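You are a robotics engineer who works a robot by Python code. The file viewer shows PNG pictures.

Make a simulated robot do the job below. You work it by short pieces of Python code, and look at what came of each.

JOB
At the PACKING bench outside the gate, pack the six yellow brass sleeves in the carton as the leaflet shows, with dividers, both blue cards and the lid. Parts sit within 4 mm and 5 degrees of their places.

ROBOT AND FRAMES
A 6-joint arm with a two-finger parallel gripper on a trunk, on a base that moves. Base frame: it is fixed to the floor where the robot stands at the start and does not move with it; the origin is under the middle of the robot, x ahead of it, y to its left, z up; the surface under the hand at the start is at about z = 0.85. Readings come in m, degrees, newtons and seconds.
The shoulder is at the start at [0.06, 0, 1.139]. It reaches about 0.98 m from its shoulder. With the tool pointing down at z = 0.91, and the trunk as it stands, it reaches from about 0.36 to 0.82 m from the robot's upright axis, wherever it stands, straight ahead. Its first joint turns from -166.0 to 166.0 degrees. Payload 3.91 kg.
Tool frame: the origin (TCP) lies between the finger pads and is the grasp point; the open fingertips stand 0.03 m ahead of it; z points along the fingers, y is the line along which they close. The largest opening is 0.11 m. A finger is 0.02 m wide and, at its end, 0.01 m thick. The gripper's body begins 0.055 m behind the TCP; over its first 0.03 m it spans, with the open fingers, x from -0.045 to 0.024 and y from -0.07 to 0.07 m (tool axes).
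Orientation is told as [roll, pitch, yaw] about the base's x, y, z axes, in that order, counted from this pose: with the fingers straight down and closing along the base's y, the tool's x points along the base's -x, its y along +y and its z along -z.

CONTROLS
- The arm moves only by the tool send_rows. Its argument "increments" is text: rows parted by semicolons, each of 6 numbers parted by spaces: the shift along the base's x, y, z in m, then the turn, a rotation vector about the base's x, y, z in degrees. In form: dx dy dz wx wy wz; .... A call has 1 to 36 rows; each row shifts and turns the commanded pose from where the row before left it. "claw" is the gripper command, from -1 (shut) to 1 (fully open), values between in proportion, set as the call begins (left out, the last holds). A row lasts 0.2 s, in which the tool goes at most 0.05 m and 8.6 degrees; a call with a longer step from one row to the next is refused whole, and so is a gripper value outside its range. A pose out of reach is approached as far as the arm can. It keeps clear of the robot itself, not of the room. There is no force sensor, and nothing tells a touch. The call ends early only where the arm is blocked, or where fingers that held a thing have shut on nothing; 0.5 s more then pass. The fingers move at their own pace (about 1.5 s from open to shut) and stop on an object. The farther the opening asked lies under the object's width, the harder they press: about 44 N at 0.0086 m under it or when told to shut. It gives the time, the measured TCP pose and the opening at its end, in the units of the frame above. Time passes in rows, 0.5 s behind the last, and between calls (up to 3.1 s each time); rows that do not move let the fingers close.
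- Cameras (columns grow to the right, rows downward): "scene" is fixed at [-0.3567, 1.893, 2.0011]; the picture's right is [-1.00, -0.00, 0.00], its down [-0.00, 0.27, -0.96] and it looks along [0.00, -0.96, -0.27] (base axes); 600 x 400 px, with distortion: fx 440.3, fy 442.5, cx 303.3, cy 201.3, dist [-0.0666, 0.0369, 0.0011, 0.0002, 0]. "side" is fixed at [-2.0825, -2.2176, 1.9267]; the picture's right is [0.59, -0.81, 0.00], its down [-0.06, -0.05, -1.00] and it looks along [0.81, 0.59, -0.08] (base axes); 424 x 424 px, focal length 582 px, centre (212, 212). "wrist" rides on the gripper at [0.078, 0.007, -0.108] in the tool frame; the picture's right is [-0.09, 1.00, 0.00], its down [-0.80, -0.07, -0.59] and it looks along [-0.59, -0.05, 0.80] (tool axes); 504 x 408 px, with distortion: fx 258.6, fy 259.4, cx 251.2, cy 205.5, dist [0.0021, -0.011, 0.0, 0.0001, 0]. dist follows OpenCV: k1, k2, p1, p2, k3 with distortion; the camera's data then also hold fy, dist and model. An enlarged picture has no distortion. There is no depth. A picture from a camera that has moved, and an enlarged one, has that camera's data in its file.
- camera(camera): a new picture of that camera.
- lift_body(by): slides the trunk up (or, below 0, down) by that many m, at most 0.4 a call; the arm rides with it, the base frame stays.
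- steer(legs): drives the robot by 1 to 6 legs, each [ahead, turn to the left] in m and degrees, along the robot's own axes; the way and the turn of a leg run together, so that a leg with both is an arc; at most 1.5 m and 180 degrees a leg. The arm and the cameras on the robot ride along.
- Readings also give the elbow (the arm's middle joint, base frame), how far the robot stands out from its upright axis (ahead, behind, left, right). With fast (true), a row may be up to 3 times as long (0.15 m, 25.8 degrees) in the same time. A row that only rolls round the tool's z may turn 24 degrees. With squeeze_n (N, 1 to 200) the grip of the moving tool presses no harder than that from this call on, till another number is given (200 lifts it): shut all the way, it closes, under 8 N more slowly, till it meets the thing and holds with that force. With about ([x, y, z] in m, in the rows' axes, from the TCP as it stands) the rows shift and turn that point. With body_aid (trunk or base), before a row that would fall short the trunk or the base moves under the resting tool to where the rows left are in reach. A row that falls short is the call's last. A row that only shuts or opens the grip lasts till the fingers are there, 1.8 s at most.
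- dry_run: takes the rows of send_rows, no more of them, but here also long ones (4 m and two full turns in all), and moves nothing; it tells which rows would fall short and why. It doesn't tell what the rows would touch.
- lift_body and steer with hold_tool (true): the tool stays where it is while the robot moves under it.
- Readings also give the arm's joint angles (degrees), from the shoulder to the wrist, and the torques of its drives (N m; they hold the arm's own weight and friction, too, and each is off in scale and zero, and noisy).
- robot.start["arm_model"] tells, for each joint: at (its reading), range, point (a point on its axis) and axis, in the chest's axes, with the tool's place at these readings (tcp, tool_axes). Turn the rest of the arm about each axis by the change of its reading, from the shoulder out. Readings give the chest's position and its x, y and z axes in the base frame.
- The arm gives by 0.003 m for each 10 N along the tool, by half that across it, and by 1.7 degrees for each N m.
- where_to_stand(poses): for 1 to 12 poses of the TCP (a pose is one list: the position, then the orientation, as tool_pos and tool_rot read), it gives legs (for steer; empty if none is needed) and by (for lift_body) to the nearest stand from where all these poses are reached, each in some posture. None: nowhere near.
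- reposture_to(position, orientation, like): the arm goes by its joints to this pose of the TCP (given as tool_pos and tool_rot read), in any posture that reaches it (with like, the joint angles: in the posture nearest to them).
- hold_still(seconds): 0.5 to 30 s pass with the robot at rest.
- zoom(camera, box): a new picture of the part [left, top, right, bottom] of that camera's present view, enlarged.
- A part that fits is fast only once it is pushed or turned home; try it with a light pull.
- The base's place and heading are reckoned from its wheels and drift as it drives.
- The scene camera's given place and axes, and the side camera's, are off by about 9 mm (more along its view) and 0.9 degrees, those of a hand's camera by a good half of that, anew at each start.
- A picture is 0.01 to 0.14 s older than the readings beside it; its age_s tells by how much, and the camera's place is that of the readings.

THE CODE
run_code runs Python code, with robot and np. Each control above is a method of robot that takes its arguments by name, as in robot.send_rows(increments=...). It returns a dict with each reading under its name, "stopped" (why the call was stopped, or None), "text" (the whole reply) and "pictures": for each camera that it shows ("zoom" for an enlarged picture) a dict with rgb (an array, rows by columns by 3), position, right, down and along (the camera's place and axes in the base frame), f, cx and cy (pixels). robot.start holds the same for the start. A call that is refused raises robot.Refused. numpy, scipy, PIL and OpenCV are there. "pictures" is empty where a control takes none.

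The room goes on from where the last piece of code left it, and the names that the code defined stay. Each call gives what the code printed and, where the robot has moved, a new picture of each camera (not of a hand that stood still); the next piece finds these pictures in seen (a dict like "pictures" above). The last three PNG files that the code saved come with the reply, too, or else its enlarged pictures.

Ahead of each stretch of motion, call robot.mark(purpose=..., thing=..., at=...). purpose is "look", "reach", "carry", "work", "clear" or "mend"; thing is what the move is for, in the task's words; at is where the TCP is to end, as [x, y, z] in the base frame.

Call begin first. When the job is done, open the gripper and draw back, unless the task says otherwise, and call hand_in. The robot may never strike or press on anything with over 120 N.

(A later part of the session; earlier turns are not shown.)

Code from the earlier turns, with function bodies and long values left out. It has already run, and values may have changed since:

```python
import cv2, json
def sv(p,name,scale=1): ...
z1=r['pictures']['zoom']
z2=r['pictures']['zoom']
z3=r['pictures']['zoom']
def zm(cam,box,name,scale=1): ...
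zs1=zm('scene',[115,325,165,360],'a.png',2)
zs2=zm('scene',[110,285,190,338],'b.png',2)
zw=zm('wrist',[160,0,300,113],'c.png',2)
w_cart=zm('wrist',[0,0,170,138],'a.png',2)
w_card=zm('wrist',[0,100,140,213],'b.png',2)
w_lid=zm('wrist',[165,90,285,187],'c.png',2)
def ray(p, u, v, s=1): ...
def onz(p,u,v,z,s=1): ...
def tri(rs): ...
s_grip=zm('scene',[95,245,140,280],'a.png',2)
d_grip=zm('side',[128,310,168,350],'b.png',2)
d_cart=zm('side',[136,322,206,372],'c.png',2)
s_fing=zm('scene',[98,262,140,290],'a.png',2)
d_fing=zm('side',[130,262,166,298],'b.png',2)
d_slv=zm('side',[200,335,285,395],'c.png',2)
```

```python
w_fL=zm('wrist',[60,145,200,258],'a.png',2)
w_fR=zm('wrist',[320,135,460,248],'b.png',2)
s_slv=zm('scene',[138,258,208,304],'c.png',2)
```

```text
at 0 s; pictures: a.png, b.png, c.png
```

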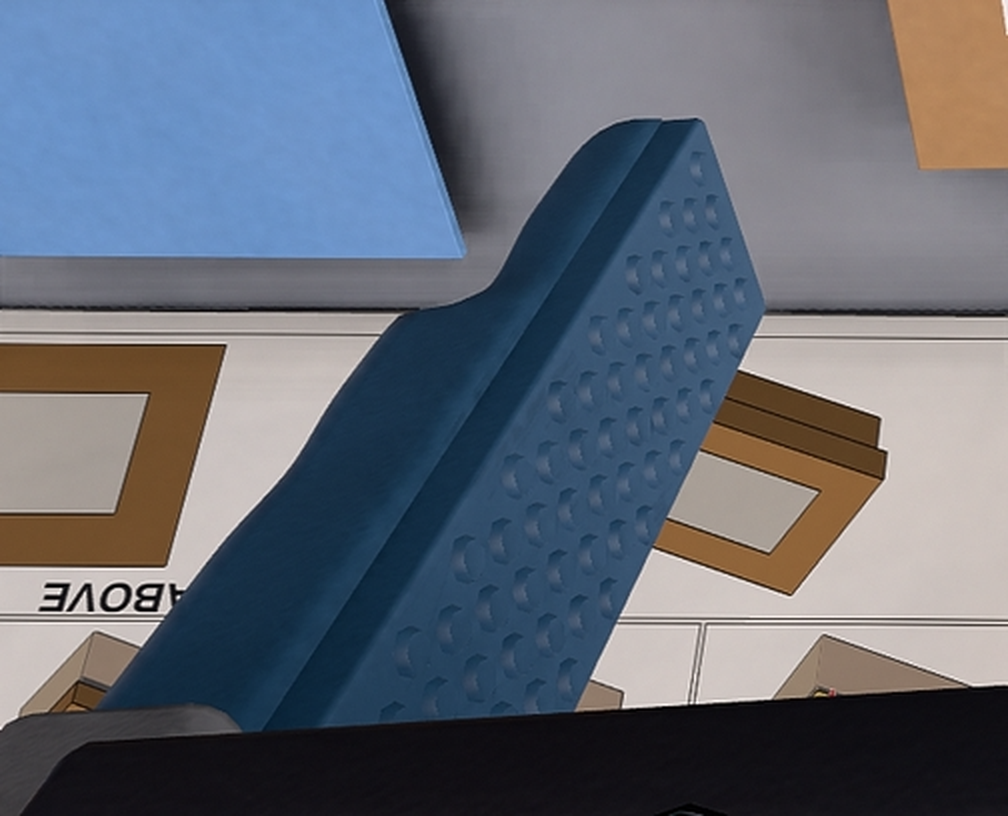

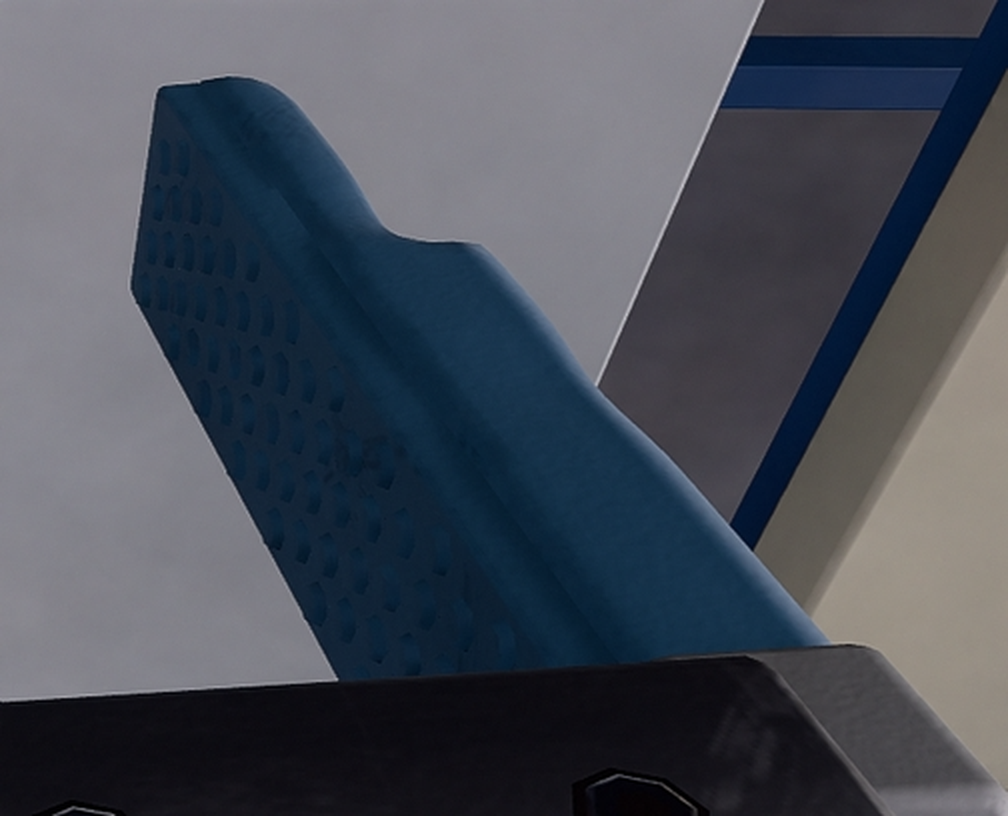

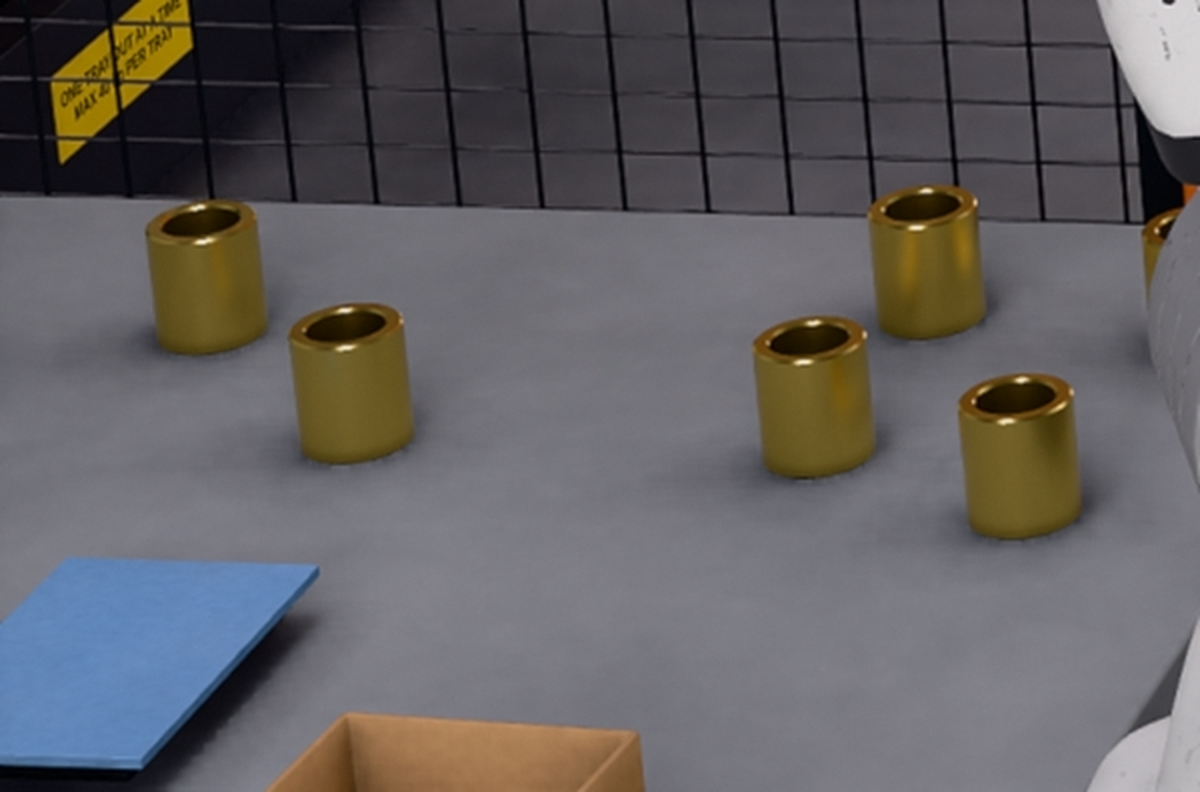

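```python
from scipy.spatial.transform import Rotation as Rot
from scipy.optimize import least_squares
R0=np.diag([-1.,1,-1])
def toolR(rpy): return Rot.from_euler('xyz',rpy,degrees=True).as_matrix()@R0
def camR(p):
    M=np.stack([p['right'],p['down'],p['along']],1); U,_,V=np.linalg.svd(M); return U@V
T0=(np.array(robot.start['tool_pos']),toolR(robot.start['tool_rot']))
pw=robot.start['pictures']['wrist']
MR=T0[1].T@camR(pw); Mt=T0[1].T@(pw['position']-T0[0])
for p in (z1,z3,zs1,zs2,s_grip,s_fing,s_slv): p['cam']='scene'; p['T']=T0
for p in (z2,d_grip,d_cart,d_fing,d_slv): p['cam']='side'; p['T']=T0
for p in (zw,w_cart,w_card,w_lid,w_fL,w_fR): p['cam']='wrist'; p['T']=T0
OBS=[]
def ob(n,*l):
    for (p,u,v) in l: OBS.append((n,p,u,v))
ob('mat_fp',(w_cart,927,616),(zs2,359,696),(zs1,464,158))
ob('mat_fm',(w_cart,66,610),(d_cart,779,540))
ob('mat_np',(zs2,932,719),(d_cart,85,517))
ob('mat_nm',(zs2,1197,339),(d_cart,477,646))
ob('ct_fp',(w_cart,534,572),(zs2,523,419),(d_cart,462,346))
ob('ct_np',(w_cart,397,90),(zs2,793,440),(d_cart,301,388))
ob('ct_nm',(zs2,981,236),(d_cart,513,462),(s_slv,639,731))
ob('ct_fm',(zs2,726,220),(d_cart,671,414),(s_slv,346,713))
ob('cb_fp',(w_cart,638,516),(zs2,538,575))
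ob('cb_np',(w_cart,535,88),(zs2,807,596),(d_cart,301,513))
ob('cb_nm',(zs2,996,384),(d_cart,512,589))
ob('c1_nm',(w_card,244,272),(zs2,500,312))
ob('c1_np',(w_card,796,277),(zs2,323,505))
ob('c1_fp',(w_card,895,580),(zs2,77,497),(d_cart,725,359))
ob('c1_fm',(w_card,402,577),(zs2,267,304),(d_slv,132,241))
ob('c2_np',(w_card,86,270),(zs2,551,262),(d_slv,82,291))
ob('c2_fp',(w_card,259,576),(zs2,320,254),(d_slv,188,255))
ob('c2_nm',(zs2,703,92),(d_slv,266,347),(s_slv,319,566))
ob('c2_fm',(zs2,484,85),(d_slv,370,309),(s_slv,67,558))
ob('L_p',(zw,888,480),(zs1,256,567))
ob('L_m',(zw,190,473),(zs1,577,181),(d_grip,515,637))
ob('S1_p',(zw,778,212),(zs1,526,503))
ob('S1_m',(zw,287,207),(zs1,727,251),(d_grip,335,654))
ob('lid_nm',(w_lid,101,168),(zs1,346,161),(d_grip,756,661),(d_cart,333,353))
ob('lid_np',(w_lid,897,152),(d_grip,373,553))
ob('lid_fp',(w_lid,885,642),(d_grip,642,471))
ob('lid_fm',(w_lid,191,656),(d_cart,489,305))
ob('lab_nm',(w_lid,262,289),(zs1,174,228),(d_grip,751,618))
ob('lab_np',(w_lid,751,279),(d_grip,505,550))
ob('lab_fp',(w_lid,755,547),(d_grip,652,505))
ob('sA',(s_slv,1016,398),(d_slv,134,438))
ob('sB',(s_slv,810,339),(d_slv,310,414))
ob('sC',(s_slv,923,207),(d_slv,486,468))
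ob('sE',(s_slv,346,326),(d_slv,513,335))
ob('sF',(s_slv,201,221),(d_slv,743,330))
# tool-fixed
ob('t_Ln',(w_fL,702,119),(s_fing,800,563),(d_fing,455,716))
ob('t_Lf',(w_fL,766,312),(s_fing,678,566))
ob('t_Rn',(w_fR,158,87))
ob('t_Rf',(w_fR,131,293))
TOOLP={'t_Ln':[.01,-.055,.03],'t_Lf':[-.01,-.055,.03],'t_Rn':[.01,.055,.03],'t_Rf':[-.01,.055,.03]}
LEVEL=[['mat_fp','mat_fm','mat_np','mat_nm'],['ct_fp','ct_np','ct_nm','ct_fm'],['cb_fp','cb_np','cb_nm'],['c1_nm','c1_np','c1_fp','c1_fm','c2_np','c2_fp','c2_nm','c2_fm'],['L_p','L_m','S1_p','S1_m'],['lid_nm','lid_np','lid_fp','lid_fm','lab_nm','lab_np','lab_fp'],['sA','sB','sC','sE','sF']]
CAL={c:np.zeros(6) for c in('scene','side','wrist')}
def pose(p,cal=None):
    c=(cal or CAL)[p['cam']]
    if 'R' not in p: p['R']=camR(p)
    R=p['R']; return np.array(p['position'])+R@c[:3], R@Rot.from_rotvec(c[3:]).as_matrix()
def proj(p,X,cal=None,s=2):
    t,R=pose(p,cal); q=(np.asarray(X)-t)@R
    u=q[...,0]/q[...,2]*p['f']+p['cx']; v=q[...,1]/q[...,2]*p['f']+p['cy']
    return np.stack([(u+.5)*s-.5,(v+.5)*s-.5],-1)
def cray(p,u,v,s=2):
    t,R=pose(p); u=(u+.5)/s-.5; v=(v+.5)/s-.5
    d=R@np.array([(u-p['cx'])/p['f'],(v-p['cy'])/p['f'],1]); return t,d/np.linalg.norm(d)
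def cz(p,u,v,z,s=2):
    o,d=cray(p,u,v,s); return o+d*(z-o[2])/d[2]
def BA(verbose=True):
    global CAL,PTS
    names=sorted({o[0] for o in OBS})
    X0=[]
    for n in names:
        if n in TOOLP: X0.append(TOOLP[n])
        else: X0.append(tri([cray(p,u,v) for m,p,u,v in OBS if m==n])[0])
    cams=['scene','side','wrist']
    def unpack(x): return {c:x[6*i:6*i+6] for i,c in enumerate(cams)},dict(zip(names,x[18:].reshape(-1,3)))
    def f(x):
        cal,P=unpack(x); r=[]
        for n,p,u,v in OBS:
            X=P[n] if n not in TOOLP else p['T'][0]+p['T'][1]@P[n]
            dist=np.linalg.norm(X-p['position'])
            sig=(0.0003 if p['cam']=='wrist' else 0.0006)*2*p['f']/dist
            r+=list((proj(p,X,cal)-[u,v])/sig)
        for c in cams:
            k=.55 if c=='wrist' else 1
            r+=list(cal[c][:3]/(0.007*k))+list(cal[c][3:]/np.radians(.6*k))
        for n in TOOLP: r+=list((P[n]-TOOLP[n])/0.0006)
        for g in LEVEL:
            z=np.array([P[n][2] for n in g]); r+=list((z-z.mean())/0.0003)
        return np.array(r)
    s=least_squares(f,np.r_[np.concatenate([CAL[c] for c in cams]),np.ravel(X0)],loss='soft_l1',x_scale=0.001)
    CAL,PTS=unpack(s.x)
    if verbose:
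        print('cost',s.cost,len(s.fun),len(s.x))
        for c in cams: print(c,CAL[c][:3],np.degrees(CAL[c][3:]))
        for n in names: print(n,PTS[n])
        for i,(n,p,u,v) in enumerate(OBS):
            if np.abs(s.fun[2*i:2*i+2]).max()>2: print('out',n,p['cam'],s.fun[2*i:2*i+2])
BA()
```

```text
cost 29.37082193050926 253 135
scene [-0.0062 -0.0101 -0.0075] [ 0.6717 -0.0984  0.7243]
side [ 0.0004 -0.0046  0.0078] [-0.1048 -0.1929 -0.661 ]
wrist [-0.0003  0.0003 -0.0027] [-0.494  -0.0061 -0.1619]
L_m [0.4488 0.0602 0.8931]
L_p [0.4619 0.2007 0.8929]
S1_m [0.4066 0.0888 0.8931]
S1_p [0.4152 0.1805 0.893 ]
c1_fm [ 0.6296 -0.256   0.8707]
c1_fp [ 0.6422 -0.117   0.8708]
c1_nm [ 0.5399 -0.2474  0.8707]
c1_np [ 0.5528 -0.1082  0.8708]
c2_fm [ 0.6134 -0.4342  0.8707]
c2_fp [ 0.6261 -0.2967  0.8706]
c2_nm [ 0.5232 -0.4253  0.8707]
c2_np [ 0.5361 -0.2872  0.8706]
cb_fp [ 0.4714 -0.0892  0.8542]
cb_nm [ 0.3505 -0.2204  0.8542]
cb_np [ 0.3735 -0.073   0.8542]
ct_fm [ 0.4482 -0.2348  0.9137]
ct_fp [ 0.472  -0.0893  0.9137]
ct_nm [ 0.3507 -0.2204  0.9136]
ct_np [ 0.3739 -0.0729  0.9137]
lab_fp [0.606  0.1484 0.8779]
lab_nm [0.5405 0.0527 0.8779]
lab_np [0.5467 0.1521 0.8779]
lid_fm [0.6222 0.0188 0.8778]
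lid_fp [0.6319 0.1758 0.8778]
lid_nm [0.5137 0.0264 0.8778]
lid_np [0.524  0.1826 0.8777]
mat_fm [ 0.4825 -0.2726  0.8532]
mat_fp [ 0.506  -0.0146  0.8533]
mat_nm [ 0.2853 -0.2542  0.8532]
mat_np [0.3082 0.0035 0.8533]
sA [ 0.2981 -0.4979  0.8969]
sB [ 0.3844 -0.5491  0.8969]
sC [ 0.3727 -0.6657  0.8969]
sE [ 0.5568 -0.5652  0.8969]
sF [ 0.6418 -0.6601  0.897 ]
t_Lf [-0.0099 -0.0553  0.0301]
t_Ln [ 0.0097 -0.0553  0.03  ]
t_Rf [-0.0097  0.0553  0.0301]
t_Rn [0.0099 0.0552 0.0299]
out c2_fp side [-2.0069  0.8584]
out lid_nm side [ 3.023  -0.2715]
at 0 s; pictures: none, as the robot has not moved
```

```python
def Rz(d): return Rot.from_euler('z',d,degrees=True).as_matrix()
def ori(yaw,tilt=0,roll=0):
    # tilt>0: fingers point away from the camera side
    return Rz(yaw)@Rot.from_euler('y',-tilt,degrees=True).as_matrix()@Rot.from_euler('x',roll,degrees=True).as_matrix()@R0
def rpy(R): return Rot.from_matrix(R@R0.T).as_euler('xyz',degrees=True)
CMD=[T0[0].copy(),T0[1].copy()]
CUR=T0
def plan(wps,start=None,blend=0.4,w=38):
    p,R=start or CMD
    ts=[0];P=[np.array(p)];Q=[Rot.from_matrix(R).as_quat()]
    for (p2,R2,v) in wps:
        p2=np.array(p2,float); R2=R if R2 is None else R2
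        a=np.degrees(Rot.from_matrix(R2@R.T).magnitude())
        T=max(np.linalg.norm(p2-p)/v,a/w,1e-3); t0=ts[-1]
        rv=Rot.from_matrix(R2@R.T).as_rotvec()
        for s in np.linspace(0,1,21)[1:]:
            ts.append(t0+T*s);P.append(p+(p2-p)*s)
            q=(Rot.from_rotvec(rv*s)*Rot.from_matrix(R)).as_quat()
            Q.append(q if q@Q[-1]>0 else -q)
        p,R=p2,R2
    ts=np.array(ts);A=np.c_[np.array(P),np.array(Q)]
    n=int(np.ceil((ts[-1]+blend)/0.2-1e-6)); ts=ts*((n*0.2-blend)/ts[-1])
    out=[]
    for k in range(n+1):
        tt=k*0.2-np.linspace(0,blend,41)
        a=np.array([np.interp(tt,ts,A[:,j]).mean() for j in range(7)])
        out.append((a[:3],Rot.from_quat(a[3:])))
    rows=[np.r_[b[0]-a[0],np.degrees((b[1]*a[1].inv()).as_rotvec())] for a,b in zip(out,out[1:])]
    return rows,(p,R)
def txt(rows): return '; '.join(' '.join('%.6f'%x for x in r) for r in rows)
def gap2claw(g): return float(np.clip(2*g/0.11-1,-1,1))
LOG=[]
def rep(r):
    global CUR,LAST
    LAST=r; CUR=(np.array(r['tool_pos']),toolR(r['tool_rot']))
    LOG.append((CMD[0].copy(),CMD[1].copy(),{k:v for k,v in r.items() if k not in('pictures','text')}))
    print('t',r['time_s'],'pos',r['tool_pos'],'rot',r['tool_rot'],'gap',r['finger_gap'],'err mm',np.round((CUR[0]-CMD[0])*1000,1),'deg',np.round(np.degrees(Rot.from_matrix(CUR[1]@CMD[1].T).as_rotvec()),2),'stopped',r['stopped'])
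    print('  q',r['joint angles'],'tau',r['joint torques'],'chest',r['chest position'])
def go(wps,gap=None,squeeze=None,blend=0.4,w=38,**kw):
    rows,end=plan(wps,blend=blend,w=w)
    assert len(rows)<=36,len(rows)
    if gap is not None: kw['claw']=gap2claw(gap)
    if squeeze is not None: kw['squeeze_n']=squeeze
    r=robot.send_rows(increments=txt(rows),**kw)
    CMD[0],CMD[1]=end[0].copy(),end[1].copy(); rep(r); return r
def grip(gap,squeeze=None,n=1):
    kw={} if squeeze is None else {'squeeze_n':squeeze}
    r=robot.send_rows(increments='; '.join(['0 0 0 0 0 0']*n),claw=gap2claw(gap),**kw); rep(r); return r
def dry(poses):
    p,R=CMD; rows=[]
    for p2,R2 in poses:
        rows.append(np.r_[np.array(p2)-p,np.degrees(Rot.from_matrix(R2@R.T).as_rotvec())]); p,R=np.array(p2),R2
    print(robot.dry_run(increments=txt(rows))['text'])
def zm(cam,box,name=None,scale=2):
    r=robot.zoom(camera=cam,box=[int(round(b)) for b in box]); p=r['pictures']['zoom']; p['cam']=cam; p['T']=CUR
    if name: sv(p,name,scale)
    return p
print('leaflet foot',cz(w_card,139,631,.853),cz(w_card,830,634,.853))
print('sD',cz(d_slv,332,517,.897))
dry([([.52,-.10,1.05],ori(-95)),([.596,-.125,.894],ori(-95)),([.42,-.10,1.02],ori(-99,-32)),([.415,-.125,.945],ori(-99,-32))])
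dry([([.365,.14,1.0],ori(-95)),([.365,.14,.90],ori(-95)),([.39,-.1,.94],ori(-99)),([.298,-.498,.92],ori(-99)),([.557,-.565,.92],ori(-99)),([.557,-.565,1.0],ori(-99))])
for t in (30,35,40):
    R=ori(-49,t); p=np.array([.642,-.66,.89])-R[:,2]*.03
    dry([([.45,-.3,1.05],ori(-70)),(p+[0,0,.06],R),(p,R)])
print(robot.where_to_stand(poses=[[.642,-.66,.92,0,0,-99],[.573,.10,.89,0,0,-94],[.365,.14,.90,0,0,-95],[.38,-.2,.93,0,0,-99],[.39,-.1,.93,0,0,-99],[.298,-.498,.92,0,0,-99]])['text'])
```

```text
leaflet foot [ 0.6506 -0.3622  0.853 ] [ 0.6691 -0.1549  0.853 ]
sD [ 0.2662 -0.643   0.897 ]
every row is in reach
every row is in reach
every row is in reach
every row is in reach
every row is in reach
legs: [[0.0, -90.0], [0.225, 0.0], [0.0, 90.0]]
by: 0.0
at 0 s; pictures: scene, wrist, side
```

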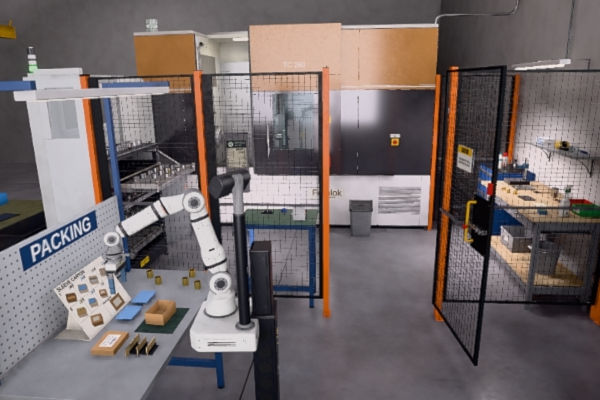

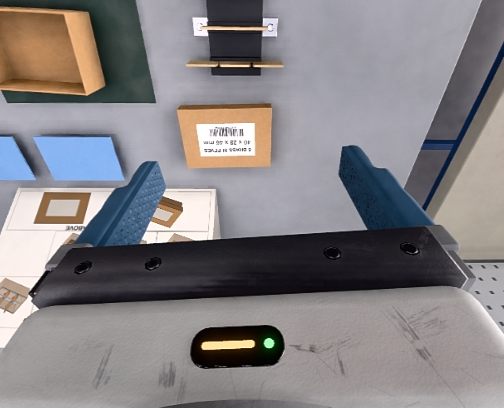

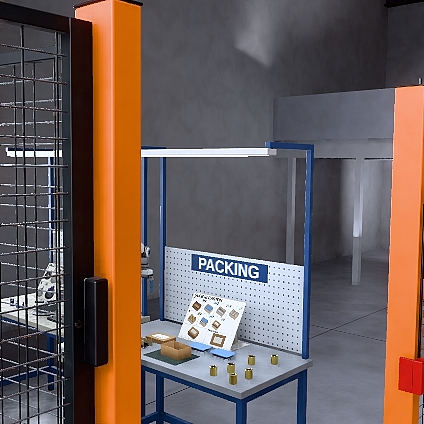

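```python
robot.mark(purpose='reach',thing='first blue card',at=[.596,-.125,.894])
go([([.54,-.10,1.06],ori(-95.3),.2)])
a1=zm('wrist',[0,0,504,408],'a.png')
a2=zm('wrist',[10,60,230,238],'b.png')
a3=zm('wrist',[200,70,380,216],'c.png')
print(CUR[1].T@(a1['position']-CUR[0]),Mt, np.degrees(Rot.from_matrix((CUR[1].T@camR(a1)).T@MR).as_rotvec()))
```

```text
t 3.5 pos [0.5404, -0.0982, 1.0587] rot [0.0, 0.1, -95.1] gap 0.11 err mm [ 0.4  1.8 -1.3] deg [ 0.1  -0.01  0.2 ] stopped None
  q [11.7, 23.7, 0.0, 109.6, 0.3, 46.8, 83.2] tau [0.88, -17.73, -0.78, -7.49, -0.06, -0.14, -0.21] chest [0.0001, -0.0003, 1.1387]
[ 0.0773  0.0072 -0.109 ] [ 0.0761  0.008  -0.1093] [-0.0534  0.1357 -0.0668]
at 3 s; pictures: scene, wrist, side, a.png, b.png, c.png
```

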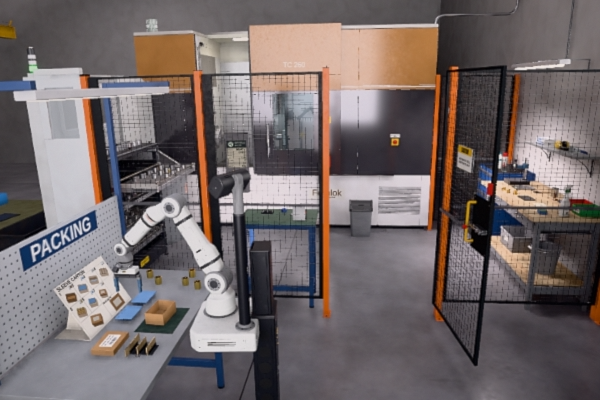

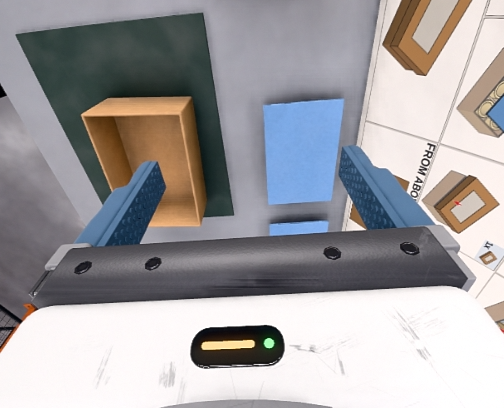

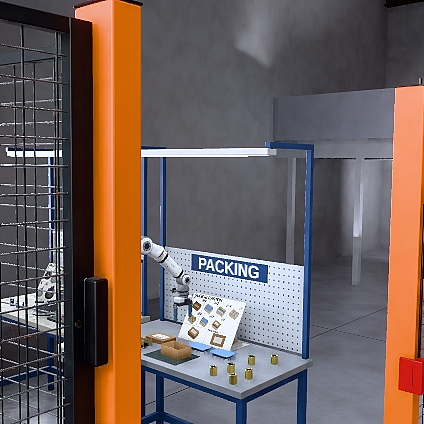

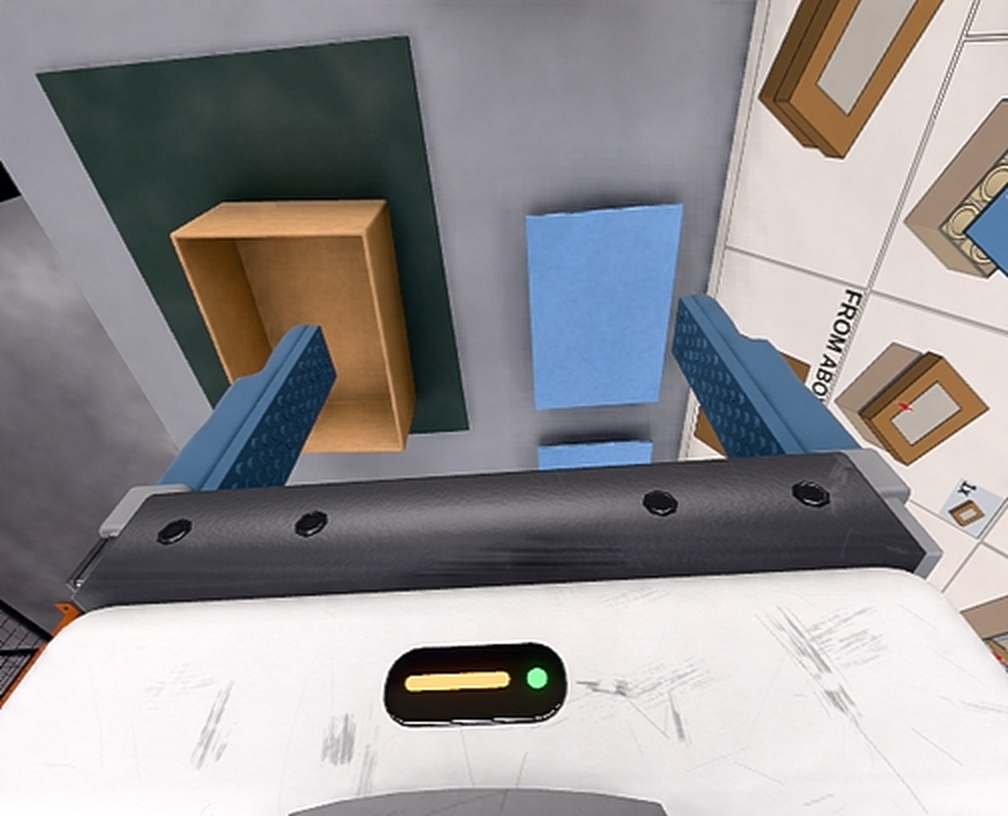

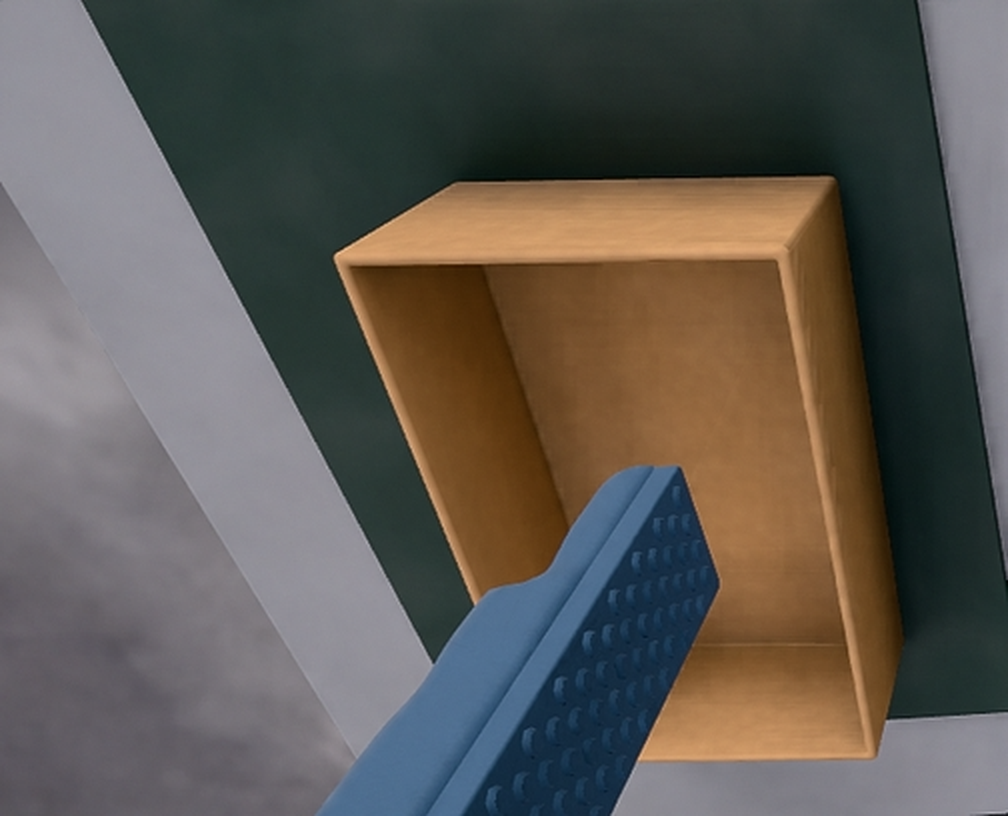

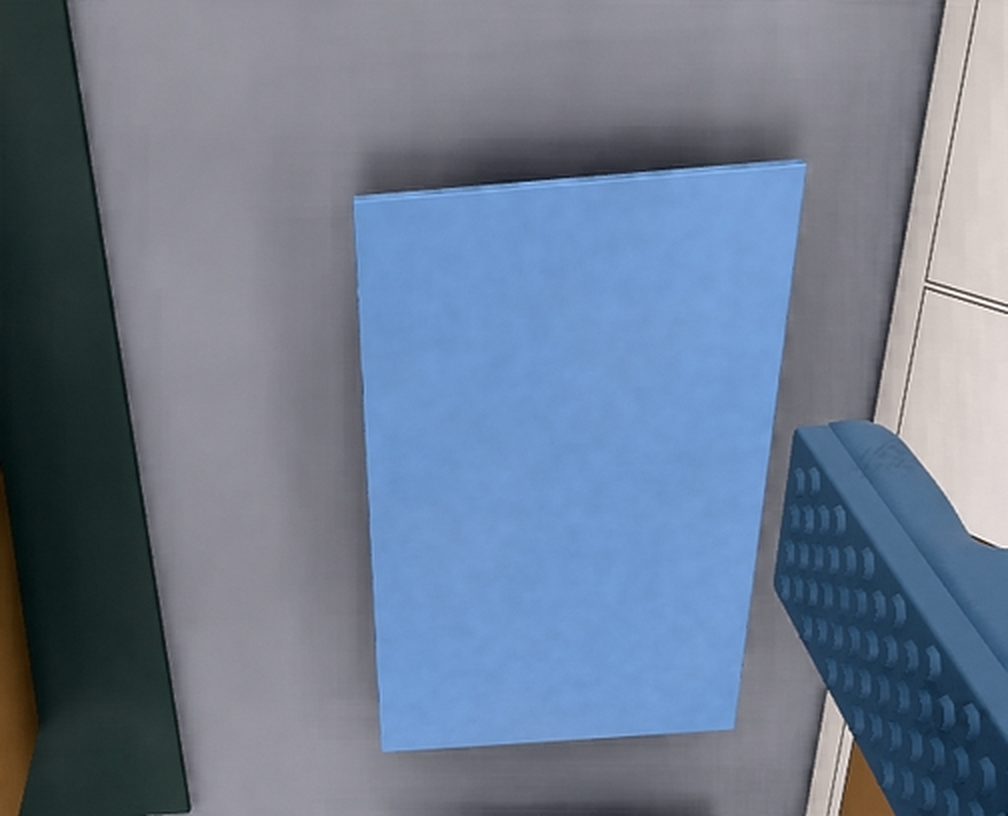

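```python
AM=robot.start['arm_model']
def fk(q):
    p=np.array(AM['tcp']);R=np.array(AM['tool_axes']).T
    for i in range(6,-1,-1):
        a=np.array(AM['axis'][i],float)
        if not a.any(): continue
        M=Rot.from_rotvec(a/np.linalg.norm(a)*np.radians(q[i]-AM['at'][i])).as_matrix(); c=np.array(AM['point'][i])
        p=c+M@(p-c);R=M@R
    return p+[0.0001,-0.0003,1.1387],R
p,R=fk(LAST['joint angles']);print(p,rpy(R),CMD[0])
r=robot.camera(camera='wrist');print(r['text']); print({k:v for k,v in r['pictures']['wrist'].items() if k!='rgb'})
for p in (a1,a2,a3,seen['wrist']): print(p['position'],p['along'],p['age_s'])
new=[('mat_np',a1,37,74),('mat_fp',a1,409,37),('mat_fm',a3,189,811),('ct_np',a2,334,257),('ct_fp',a2,789,251),('ct_fm',a2,877,757),('cb_np',a2,455,182),('cb_fp',a2,836,176),('c1_np',a3,354,203),('c1_fp',a3,806,164),('c1_fm',a3,735,729),('c1_nm',a3,383,751)]
for n,p,u,v in new: print(n,PTS[n],np.round((cz(p,u,v,PTS[n][2])-PTS[n])*1000,1))
```

```text
[ 0.5402 -0.099   1.0588] [ -0.0681   0.2292 -95.1057] [ 0.54 -0.1   1.06]
taken
{'position': array([ 0.5544, -0.022 ,  1.1678]), 'right': array([ 0.9843, -0.1769, -0.0006]), 'down': array([-0.1422, -0.7933,  0.5921]), 'along': array([-0.1053, -0.5827, -0.8059]), 'f': 258.6, 'cx': 251.2, 'cy': 205.5, 'fy': 259.4, 'dist': array([ 0.0021, -0.011 ,  0.    ,  0.0001,  0.    ]), 'model': 'radial', 'age_s': 0.035}
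[ 0.5544 -0.022   1.1678] [-0.1053 -0.5827 -0.8059] 0.035
[ 0.5544 -0.022   1.1678] [-0.1053 -0.5827 -0.8059] 0.035
[ 0.5544 -0.022   1.1678] [-0.1053 -0.5827 -0.8059] 0.035
[ 0.5544 -0.022   1.1678] [-0.1053 -0.5827 -0.8059] 0.035
mat_np [0.3082 0.0035 0.8533] [2.  2.6 0. ]
mat_fp [ 0.506  -0.0146  0.8533] [0.8 1.7 0. ]
mat_fm [ 0.4825 -0.2726  0.8532] [-0.7  5.   0. ]
ct_np [ 0.3739 -0.0729  0.9137] [0.7 2.2 0. ]
ct_fp [ 0.472  -0.0893  0.9137] [0.7 2.6 0. ]
ct_fm [ 0.4482 -0.2348  0.9137] [1.1 4.5 0. ]
cb_np [ 0.3735 -0.073   0.8542] [1.1 2.8 0. ]
cb_fp [ 0.4714 -0.0892  0.8542] [0.5 3.2 0. ]
c1_np [ 0.5528 -0.1082  0.8708] [-0.7  1.8  0. ]
c1_fp [ 0.6422 -0.117   0.8708] [-1.   2.5  0. ]
c1_fm [ 0.6296 -0.256   0.8707] [-1.1  4.2  0. ]
c1_nm [ 0.5399 -0.2474  0.8707] [-0.6  4.1  0. ]
at 3 s; pictures: none, as the robot has not moved
```

```python
FULL={c:dict(robot.start['pictures'][c],cam=c) for c in('scene','side')}
def zat(cam,X,size,name=None,scale=2):
    # enlarge around world point X; size = box width in px of the full picture
    if cam=='wrist':
        p=dict(robot.camera(camera='wrist')['pictures']['wrist'],cam='wrist',T=CUR); t,R=np.array(p['position']),camR(p)
    else:
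        p=FULL[cam]; t,R=pose(p)
    q=(np.array(X)-t)@R
    K=np.array([[p['f'],0,p['cx']],[0,p.get('fy',p['f']),p['cy']],[0,0,1]])
    uv=cv2.projectPoints(q[None],np.zeros(3),np.zeros(3),K,np.array(p.get('dist',np.zeros(5))))[0].ravel()
    H,W=p['rgb'].shape[:2]; h=size*H/W
    l=np.clip(uv[0]-size/2,0,W-size); tp=np.clip(uv[1]-h/2,0,H-h)
    return zm(cam,[l,tp,l+size,tp+h],name,scale)
a_s=zat('scene',CUR[0]+[0,0,.03],60,'a.png')
a_d=zat('side',CUR[0]+[0,0,.03],40,'b.png')
a_w=zm('wrist',[60,100,440,408],'c.png')
```

```text
at 3 s; pictures: a.png, b.png, c.png
```

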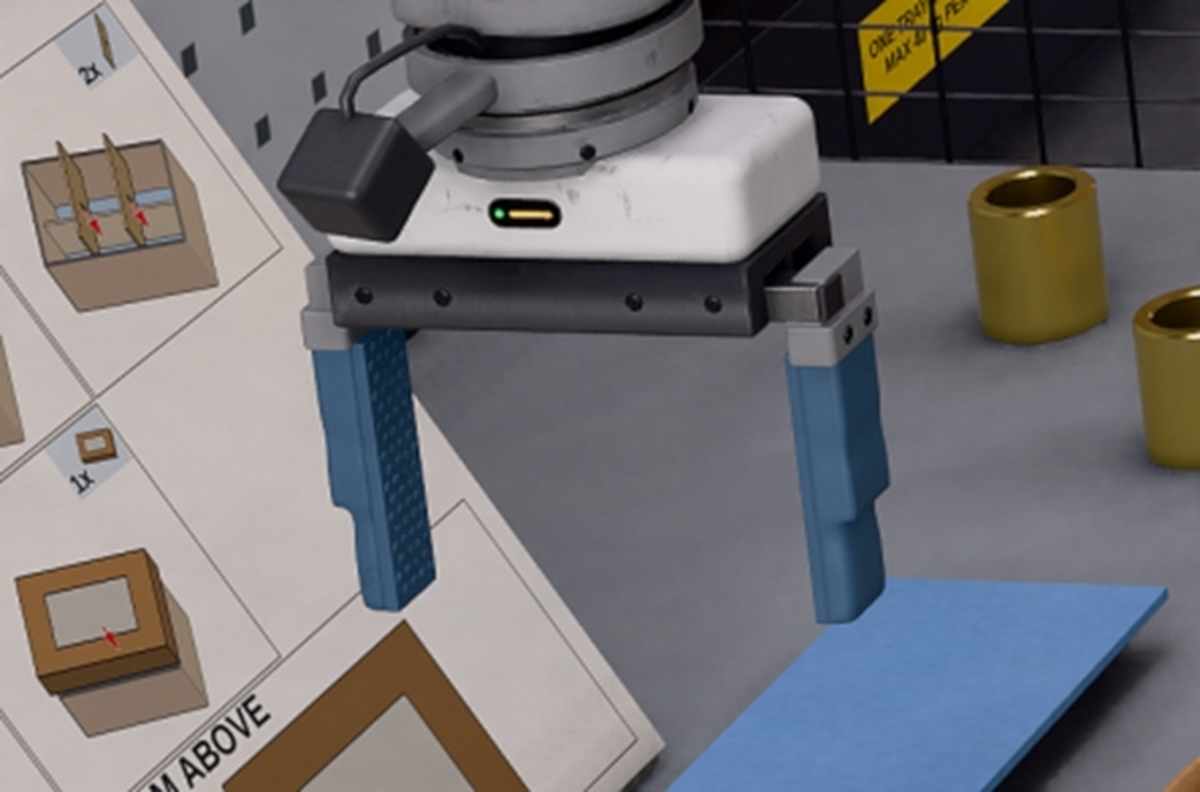

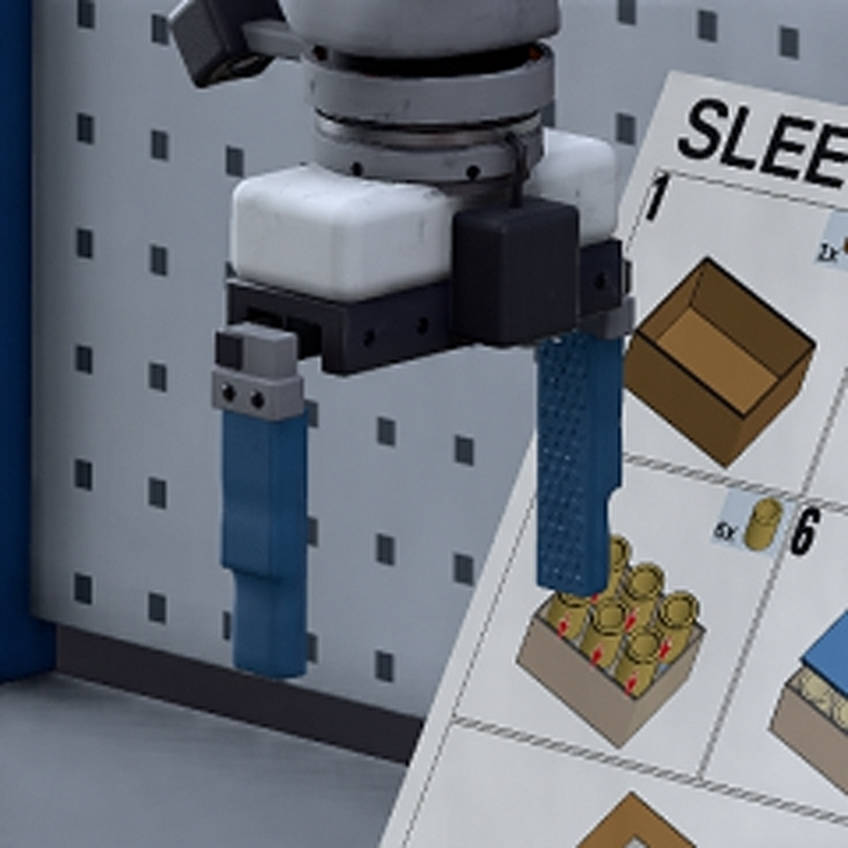

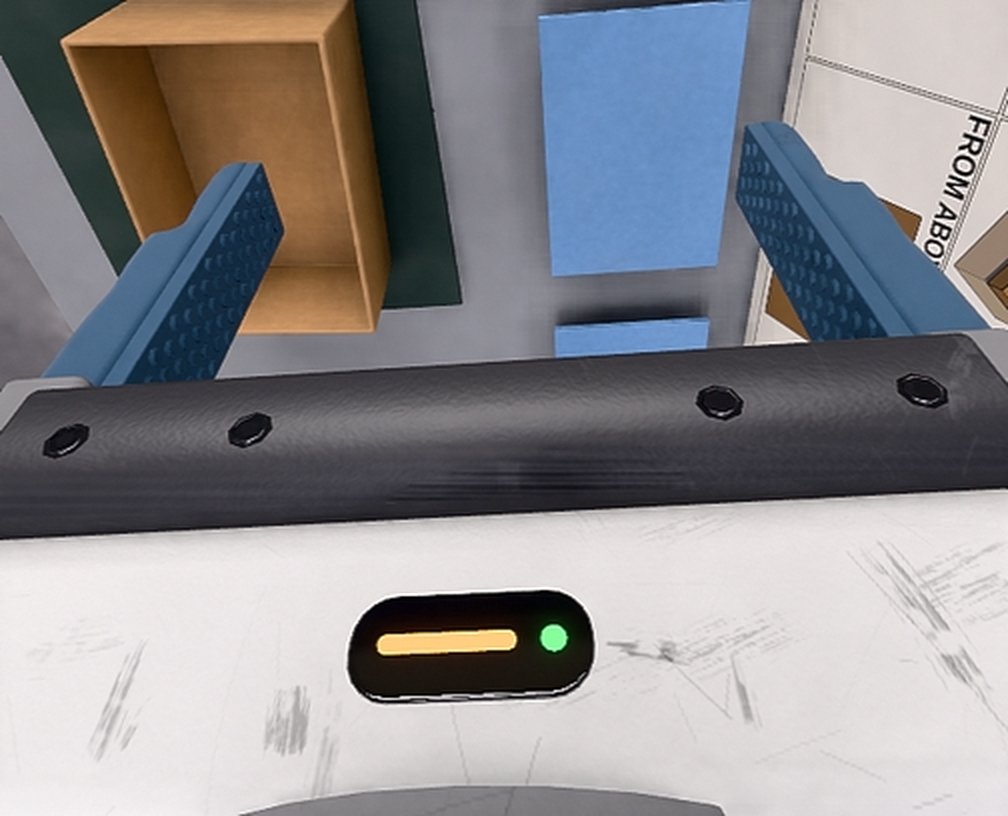

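```python
MT_NOM=np.array([.0775,.0073,-.1085]); MR_NOM=(Rot.from_matrix([MR,CUR[1].T@camR(a1)]).mean()).as_matrix()
ST=[]   # stations: prior tool pose, correction
def station(pics,T=None,q=None,wp=None):
    T=T or CUR
    wp=wp or robot.camera(camera='wrist')['pictures']['wrist']
    Rc=camR(wp)@MR_NOM.T; Rm=Rot.from_matrix([Rc,T[1]]).mean().as_matrix()
    pc=wp['position']-Rm@MT_NOM
    pf,Rf=fk(q or LAST['joint angles'])
    ST.append({'p':(pc+T[0]+pf)/3,'R':Rot.from_matrix([Rc,T[1],Rf]).mean().as_matrix(),'c':np.zeros(6),'raw':(pc,T[0],pf)})
    for p in pics: p['st']=len(ST)-1
    print('station',len(ST)-1,'cam',pc,'read',T[0],'fk',pf)
    return len(ST)-1
station([z1,z3,zs1,zs2,s_grip,s_fing,s_slv,z2,d_grip,d_cart,d_fing,d_slv,zw,w_cart,w_card,w_lid,w_fL,w_fR],T0,AM['at'],pw)
station([a1,a2,a3,a_s,a_d,a_w])
def stp(k,sc=None):
    s=ST[k]; c=s['c'] if sc is None or k not in sc else sc[k]
    return s['p']+c[:3],Rot.from_rotvec(c[3:]).as_matrix()@s['R']
def pose(p,cal=None,sc=None):
    c=(cal or CAL)[p['cam']]
    if p['cam']=='wrist':
        t,R=stp(p['st'],sc); return t+R@(MT_NOM+MR_NOM@c[:3]),R@MR_NOM@Rot.from_rotvec(c[3:]).as_matrix()
    F=FULL[p['cam']]
    if 'R' not in F: F['R']=camR(F)
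    R=F['R']; return np.array(F['position'])+R@c[:3], R@Rot.from_rotvec(c[3:]).as_matrix()
def proj(p,X,cal=None,s=2,sc=None,ps=None):
    t,R=ps or pose(p,cal,sc); q=(np.asarray(X)-t)@R
    u=q[...,0]/q[...,2]*p['f']+p['cx']; v=q[...,1]/q[...,2]*p['f']+p['cy']
    return np.stack([(u+.5)*s-.5,(v+.5)*s-.5],-1)
for n,p,u,v in new: ob(n,(p,u,v))
ob('t_s1',(a_w,66,440),(a_s,712,303),(s_fing,788,45),(d_fing,388,351))
ob('t_s2',(a_w,250,429),(a_s,633,301),(s_fing,736,96),(d_fing,327,340))
ob('t_s3',(a_w,719,401),(a_s,442,297),(s_fing,603,227))
ob('t_s4',(a_w,922,389),(a_s,363,295),(s_fing,549,284))
ob('t_led',(a_w,553.5,637.5),(a_s,498,213),(s_fing,644,35))
ob('t_Rn',(a_s,397,611),(a_d,538,586)); ob('t_Rf',(a_s,436,579),(a_d,578,598)); ob('t_Ln',(a_s,817,622))
TOOLP.update({'t_s1':[.024,-.05,-.063],'t_s2':[.024,-.027,-.063],'t_s3':[.024,.027,-.063],'t_s4':[.024,.05,-.063],'t_led':[.026,.008,-.088]})
RECT=[['mat_fp','mat_fm','mat_nm','mat_np'],['ct_fp','ct_fm','ct_nm','ct_np'],['c1_fp','c1_fm','c1_nm','c1_np'],['c2_fp','c2_fm','c2_nm','c2_np'],['lid_fp','lid_fm','lid_nm','lid_np']]
def BA(verbose=True):
    global CAL,PTS
    names=sorted({o[0] for o in OBS}); sts=sorted({o[1]['st'] for o in OBS})
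    X0=[PTS[n] if n in PTS else TOOLP[n] if n in TOOLP else tri([cray(p,u,v) for m,p,u,v in OBS if m==n])[0] for n in names]
    cams=['scene','side','wrist']; k0=18+6*len(sts)
    def unpack(x): return {c:x[6*i:6*i+6] for i,c in enumerate(cams)},dict(zip(sts,x[18:k0].reshape(-1,6))),dict(zip(names,x[k0:].reshape(-1,3)))
    def f(x):
        cal,sc,P=unpack(x); r=[]; pc={}; tc={k:stp(k,sc) for k in sts}
        for n,p,u,v in OBS:
            key=(p['cam'],p['st'])
            if key not in pc: pc[key]=pose(p,cal,sc)
            X=P[n] if n not in TOOLP else tc[p['st']][0]+tc[p['st']][1]@P[n]
            dist=np.linalg.norm(X-pc[key][0])
            sig=((0.0001 if n in TOOLP else 0.0003) if p['cam']=='wrist' else 0.0006)*2*p['f']/dist
            r+=list((proj(p,X,ps=pc[key])-[u,v])/sig)
        for c in cams:
            k=.55 if c=='wrist' else 1
            r+=list(cal[c][:3]/(0.007*k))+list(cal[c][3:]/np.radians(.6*k))
        for k in sts: r+=list(sc[k][:3]/0.0006)+list(sc[k][3:]/np.radians(.1))
        for n in ('t_Ln','t_Lf','t_Rn','t_Rf'): r+=list((P[n]-TOOLP[n])/0.0006)
        m=np.array([1,-1,1])
        for a,b in (('t_Ln','t_Rn'),('t_Lf','t_Rf'),('t_s1','t_s4'),('t_s2','t_s3')): r+=list((P[a]-m*P[b])/0.0001)
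        r+=list((P['t_Ln']-P['t_Lf']*[-1,1,1])/0.0002)+list((P['t_s1']-P['t_s2'])[[0,2]]/0.0001)
        for g in LEVEL:
            z=np.array([P[n][2] for n in g]); r+=list((z-z.mean())/0.0003)
        for g in RECT:
            a,b,c,d=[P[n][:2] for n in g]; r+=list((a-b+c-d)/0.0005)+[(np.linalg.norm(a-c)-np.linalg.norm(b-d))/0.0005]
        return np.array(r)
    s=least_squares(f,np.r_[np.concatenate([CAL[c] for c in cams]),np.concatenate([ST[k]['c'] for k in sts]),np.ravel(X0)],loss='soft_l1',x_scale=0.001,max_nfev=25)
    CAL,sc,PTS=unpack(s.x)
    for k in sts: ST[k]['c']=sc[k]
    print('cost',s.cost,len(s.fun),len(s.x))
    sd=np.sqrt(np.diag(np.linalg.pinv(s.jac.T@s.jac)))
    for c in cams: print(c,CAL[c][:3],np.degrees(CAL[c][3:]))
    print('wrist sd',sd[12:15],np.degrees(sd[15:18]))
    for k in sts: print('st',k,stp(k)[0],sc[k][:3]*1000,np.degrees(sc[k][3:]))
    if verbose:
        for n in names: print(n,PTS[n])
    for i,(n,p,u,v) in enumerate(OBS):
        if np.abs(s.fun[2*i:2*i+2]).max()>2: print('out',n,p['cam'],p['st'],s.fun[2*i:2*i+2])
    for g in RECT:
        a,b,c,d=[PTS[n] for n in g]; e=(a-b+d-c)/2; w=(a-d+b-c)/2
        print(g[0],'centre',(a+b+c+d)/4,'L %.4f W %.4f yaw %.2f'%(np.linalg.norm(e),np.linalg.norm(w),np.degrees(np.arctan2(-e[1],-e[0]))))
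BA()
```

```text
station 0 cam [0.4728 0.153  1.2033] read [0.4714 0.1522 1.2025] fk [0.4718 0.1522 1.2022]
station 1 cam [ 0.5402 -0.0983  1.0591] read [ 0.5404 -0.0982  1.0587] fk [ 0.5402 -0.099   1.0588]
cost 53.87800937123683 365 162
scene [-0.0045 -0.0116 -0.0082] [ 0.5862 -0.1194  0.8182]
side [-0.0007 -0.0014  0.0079] [-0.065  -0.1634 -0.6126]
wrist [ 0.0001  0.002  -0.0038] [-0.5584  0.1929 -0.0887]
wrist sd [0.0001 0.0003 0.0006] [0.0932 0.0513 0.0451]
st 0 [0.4721 0.1524 1.2021] [ 0.1164 -0.0904 -0.5651] [-0.0283  0.0034 -0.0045]
st 1 [ 0.5401 -0.0985  1.0593] [-0.1769  0.0368  0.4161] [-0.0265  0.0677  0.0628]
L_m [0.4494 0.0608 0.8926]
L_p [0.4625 0.2017 0.8925]
S1_m [0.4071 0.0894 0.8926]
S1_p [0.4156 0.1814 0.8926]
c1_fm [ 0.6306 -0.2556  0.8699]
c1_fp [ 0.6433 -0.1167  0.8699]
c1_nm [ 0.5407 -0.2472  0.8697]
c1_np [ 0.5535 -0.1084  0.8699]
c2_fm [ 0.6139 -0.4336  0.8698]
c2_fp [ 0.6269 -0.2962  0.8698]
c2_nm [ 0.5237 -0.4248  0.8698]
c2_np [ 0.5369 -0.2872  0.8695]
cb_fp [ 0.4721 -0.0885  0.8534]
cb_nm [ 0.351  -0.2197  0.8533]
cb_np [ 0.374  -0.0726  0.8533]
ct_fm [ 0.4492 -0.2346  0.9127]
ct_fp [ 0.4726 -0.089   0.9129]
ct_nm [ 0.3509 -0.2192  0.9128]
ct_np [ 0.3742 -0.0728  0.913 ]
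lab_fp [0.6072 0.1493 0.8773]
lab_nm [0.5413 0.0533 0.8773]
lab_np [0.5476 0.153  0.8773]
lid_fm [0.6231 0.0195 0.8772]
lid_fp [0.6333 0.1767 0.8771]
lid_nm [0.5145 0.0268 0.8771]
lid_np [0.5249 0.1836 0.8771]
mat_fm [ 0.483  -0.272   0.8524]
mat_fp [ 0.5071 -0.0143  0.8523]
mat_nm [ 0.2854 -0.2535  0.8523]
mat_np [0.3092 0.0042 0.8524]
sA [ 0.2985 -0.4972  0.8956]
sB [ 0.3848 -0.5485  0.8956]
sC [ 0.373  -0.665   0.8956]
sE [ 0.5573 -0.5647  0.8956]
sF [ 0.6424 -0.6597  0.8957]
t_Lf [-0.0098 -0.0558  0.03  ]
t_Ln [ 0.0098 -0.0557  0.03  ]
t_Rf [-0.0098  0.0558  0.03  ]
t_Rn [0.0098 0.0557 0.03  ]
t_led [ 0.0249  0.0065 -0.0878]
t_s1 [ 0.0237 -0.0457 -0.0639]
t_s2 [ 0.0237 -0.0251 -0.0639]
t_s3 [ 0.0237  0.0251 -0.0639]
t_s4 [ 0.0237  0.0458 -0.0639]
out c1_np wrist 0 [-2.6503 -0.7383]
out lid_nm side 0 [ 3.2628 -0.2106]
out t_Rf side 1 [ 4.0362 -0.1577]
mat_fp centre [ 0.3962 -0.1339  0.8523] L 0.2588 W 0.1986 yaw -95.30
ct_fp centre [ 0.4117 -0.1539  0.9129] L 0.1479 W 0.0996 yaw -99.10
c1_fp centre [ 0.592  -0.182   0.8699] L 0.1395 W 0.0902 yaw -95.25
c2_fp centre [ 0.5753 -0.3604  0.8697] L 0.1381 W 0.0906 yaw -95.46
lid_fp centre [0.574  0.1017 0.8771] L 0.1573 W 0.1088 yaw -93.74
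at 3 s; pictures: none, as the robot has not moved
```

```python
G1=np.array([.5972,-.1258,.8935])
robot.mark(purpose='reach',thing='first blue card',at=G1.tolist())
go([(G1+[0,0,.05],ori(-95.3),.16),(G1,None,.08)],gap=.104)
b1=zm('wrist',[110,50,400,285],'a.png')
b_s=zat('scene',CUR[0]+[0,0,.02],60,'b.png')
b_d=zat('side',CUR[0]+[0,-.03,0],45,'c.png')
station([b1,b_s,b_d])
```

```text
t 5.8 pos [0.5982, -0.1254, 0.8925] rot [-0.1, 0.1, -95.1] gap 0.1039 err mm [ 1.   0.4 -1. ] deg [0.11 0.09 0.2 ] stopped None
  q [13.2, 46.8, 0.0, 99.8, 0.3, 33.5, 81.6] tau [0.77, -23.69, -0.61, -5.74, 0.03, -0.16, -0.21] chest [0.0003, -0.0003, 1.1387]
station 2 cam [ 0.5984 -0.1248  0.8931] read [ 0.5982 -0.1254  0.8925] fk [ 0.5979 -0.1259  0.8922]
at 6 s; pictures: scene, wrist, side, a.png, b.png, c.png
```

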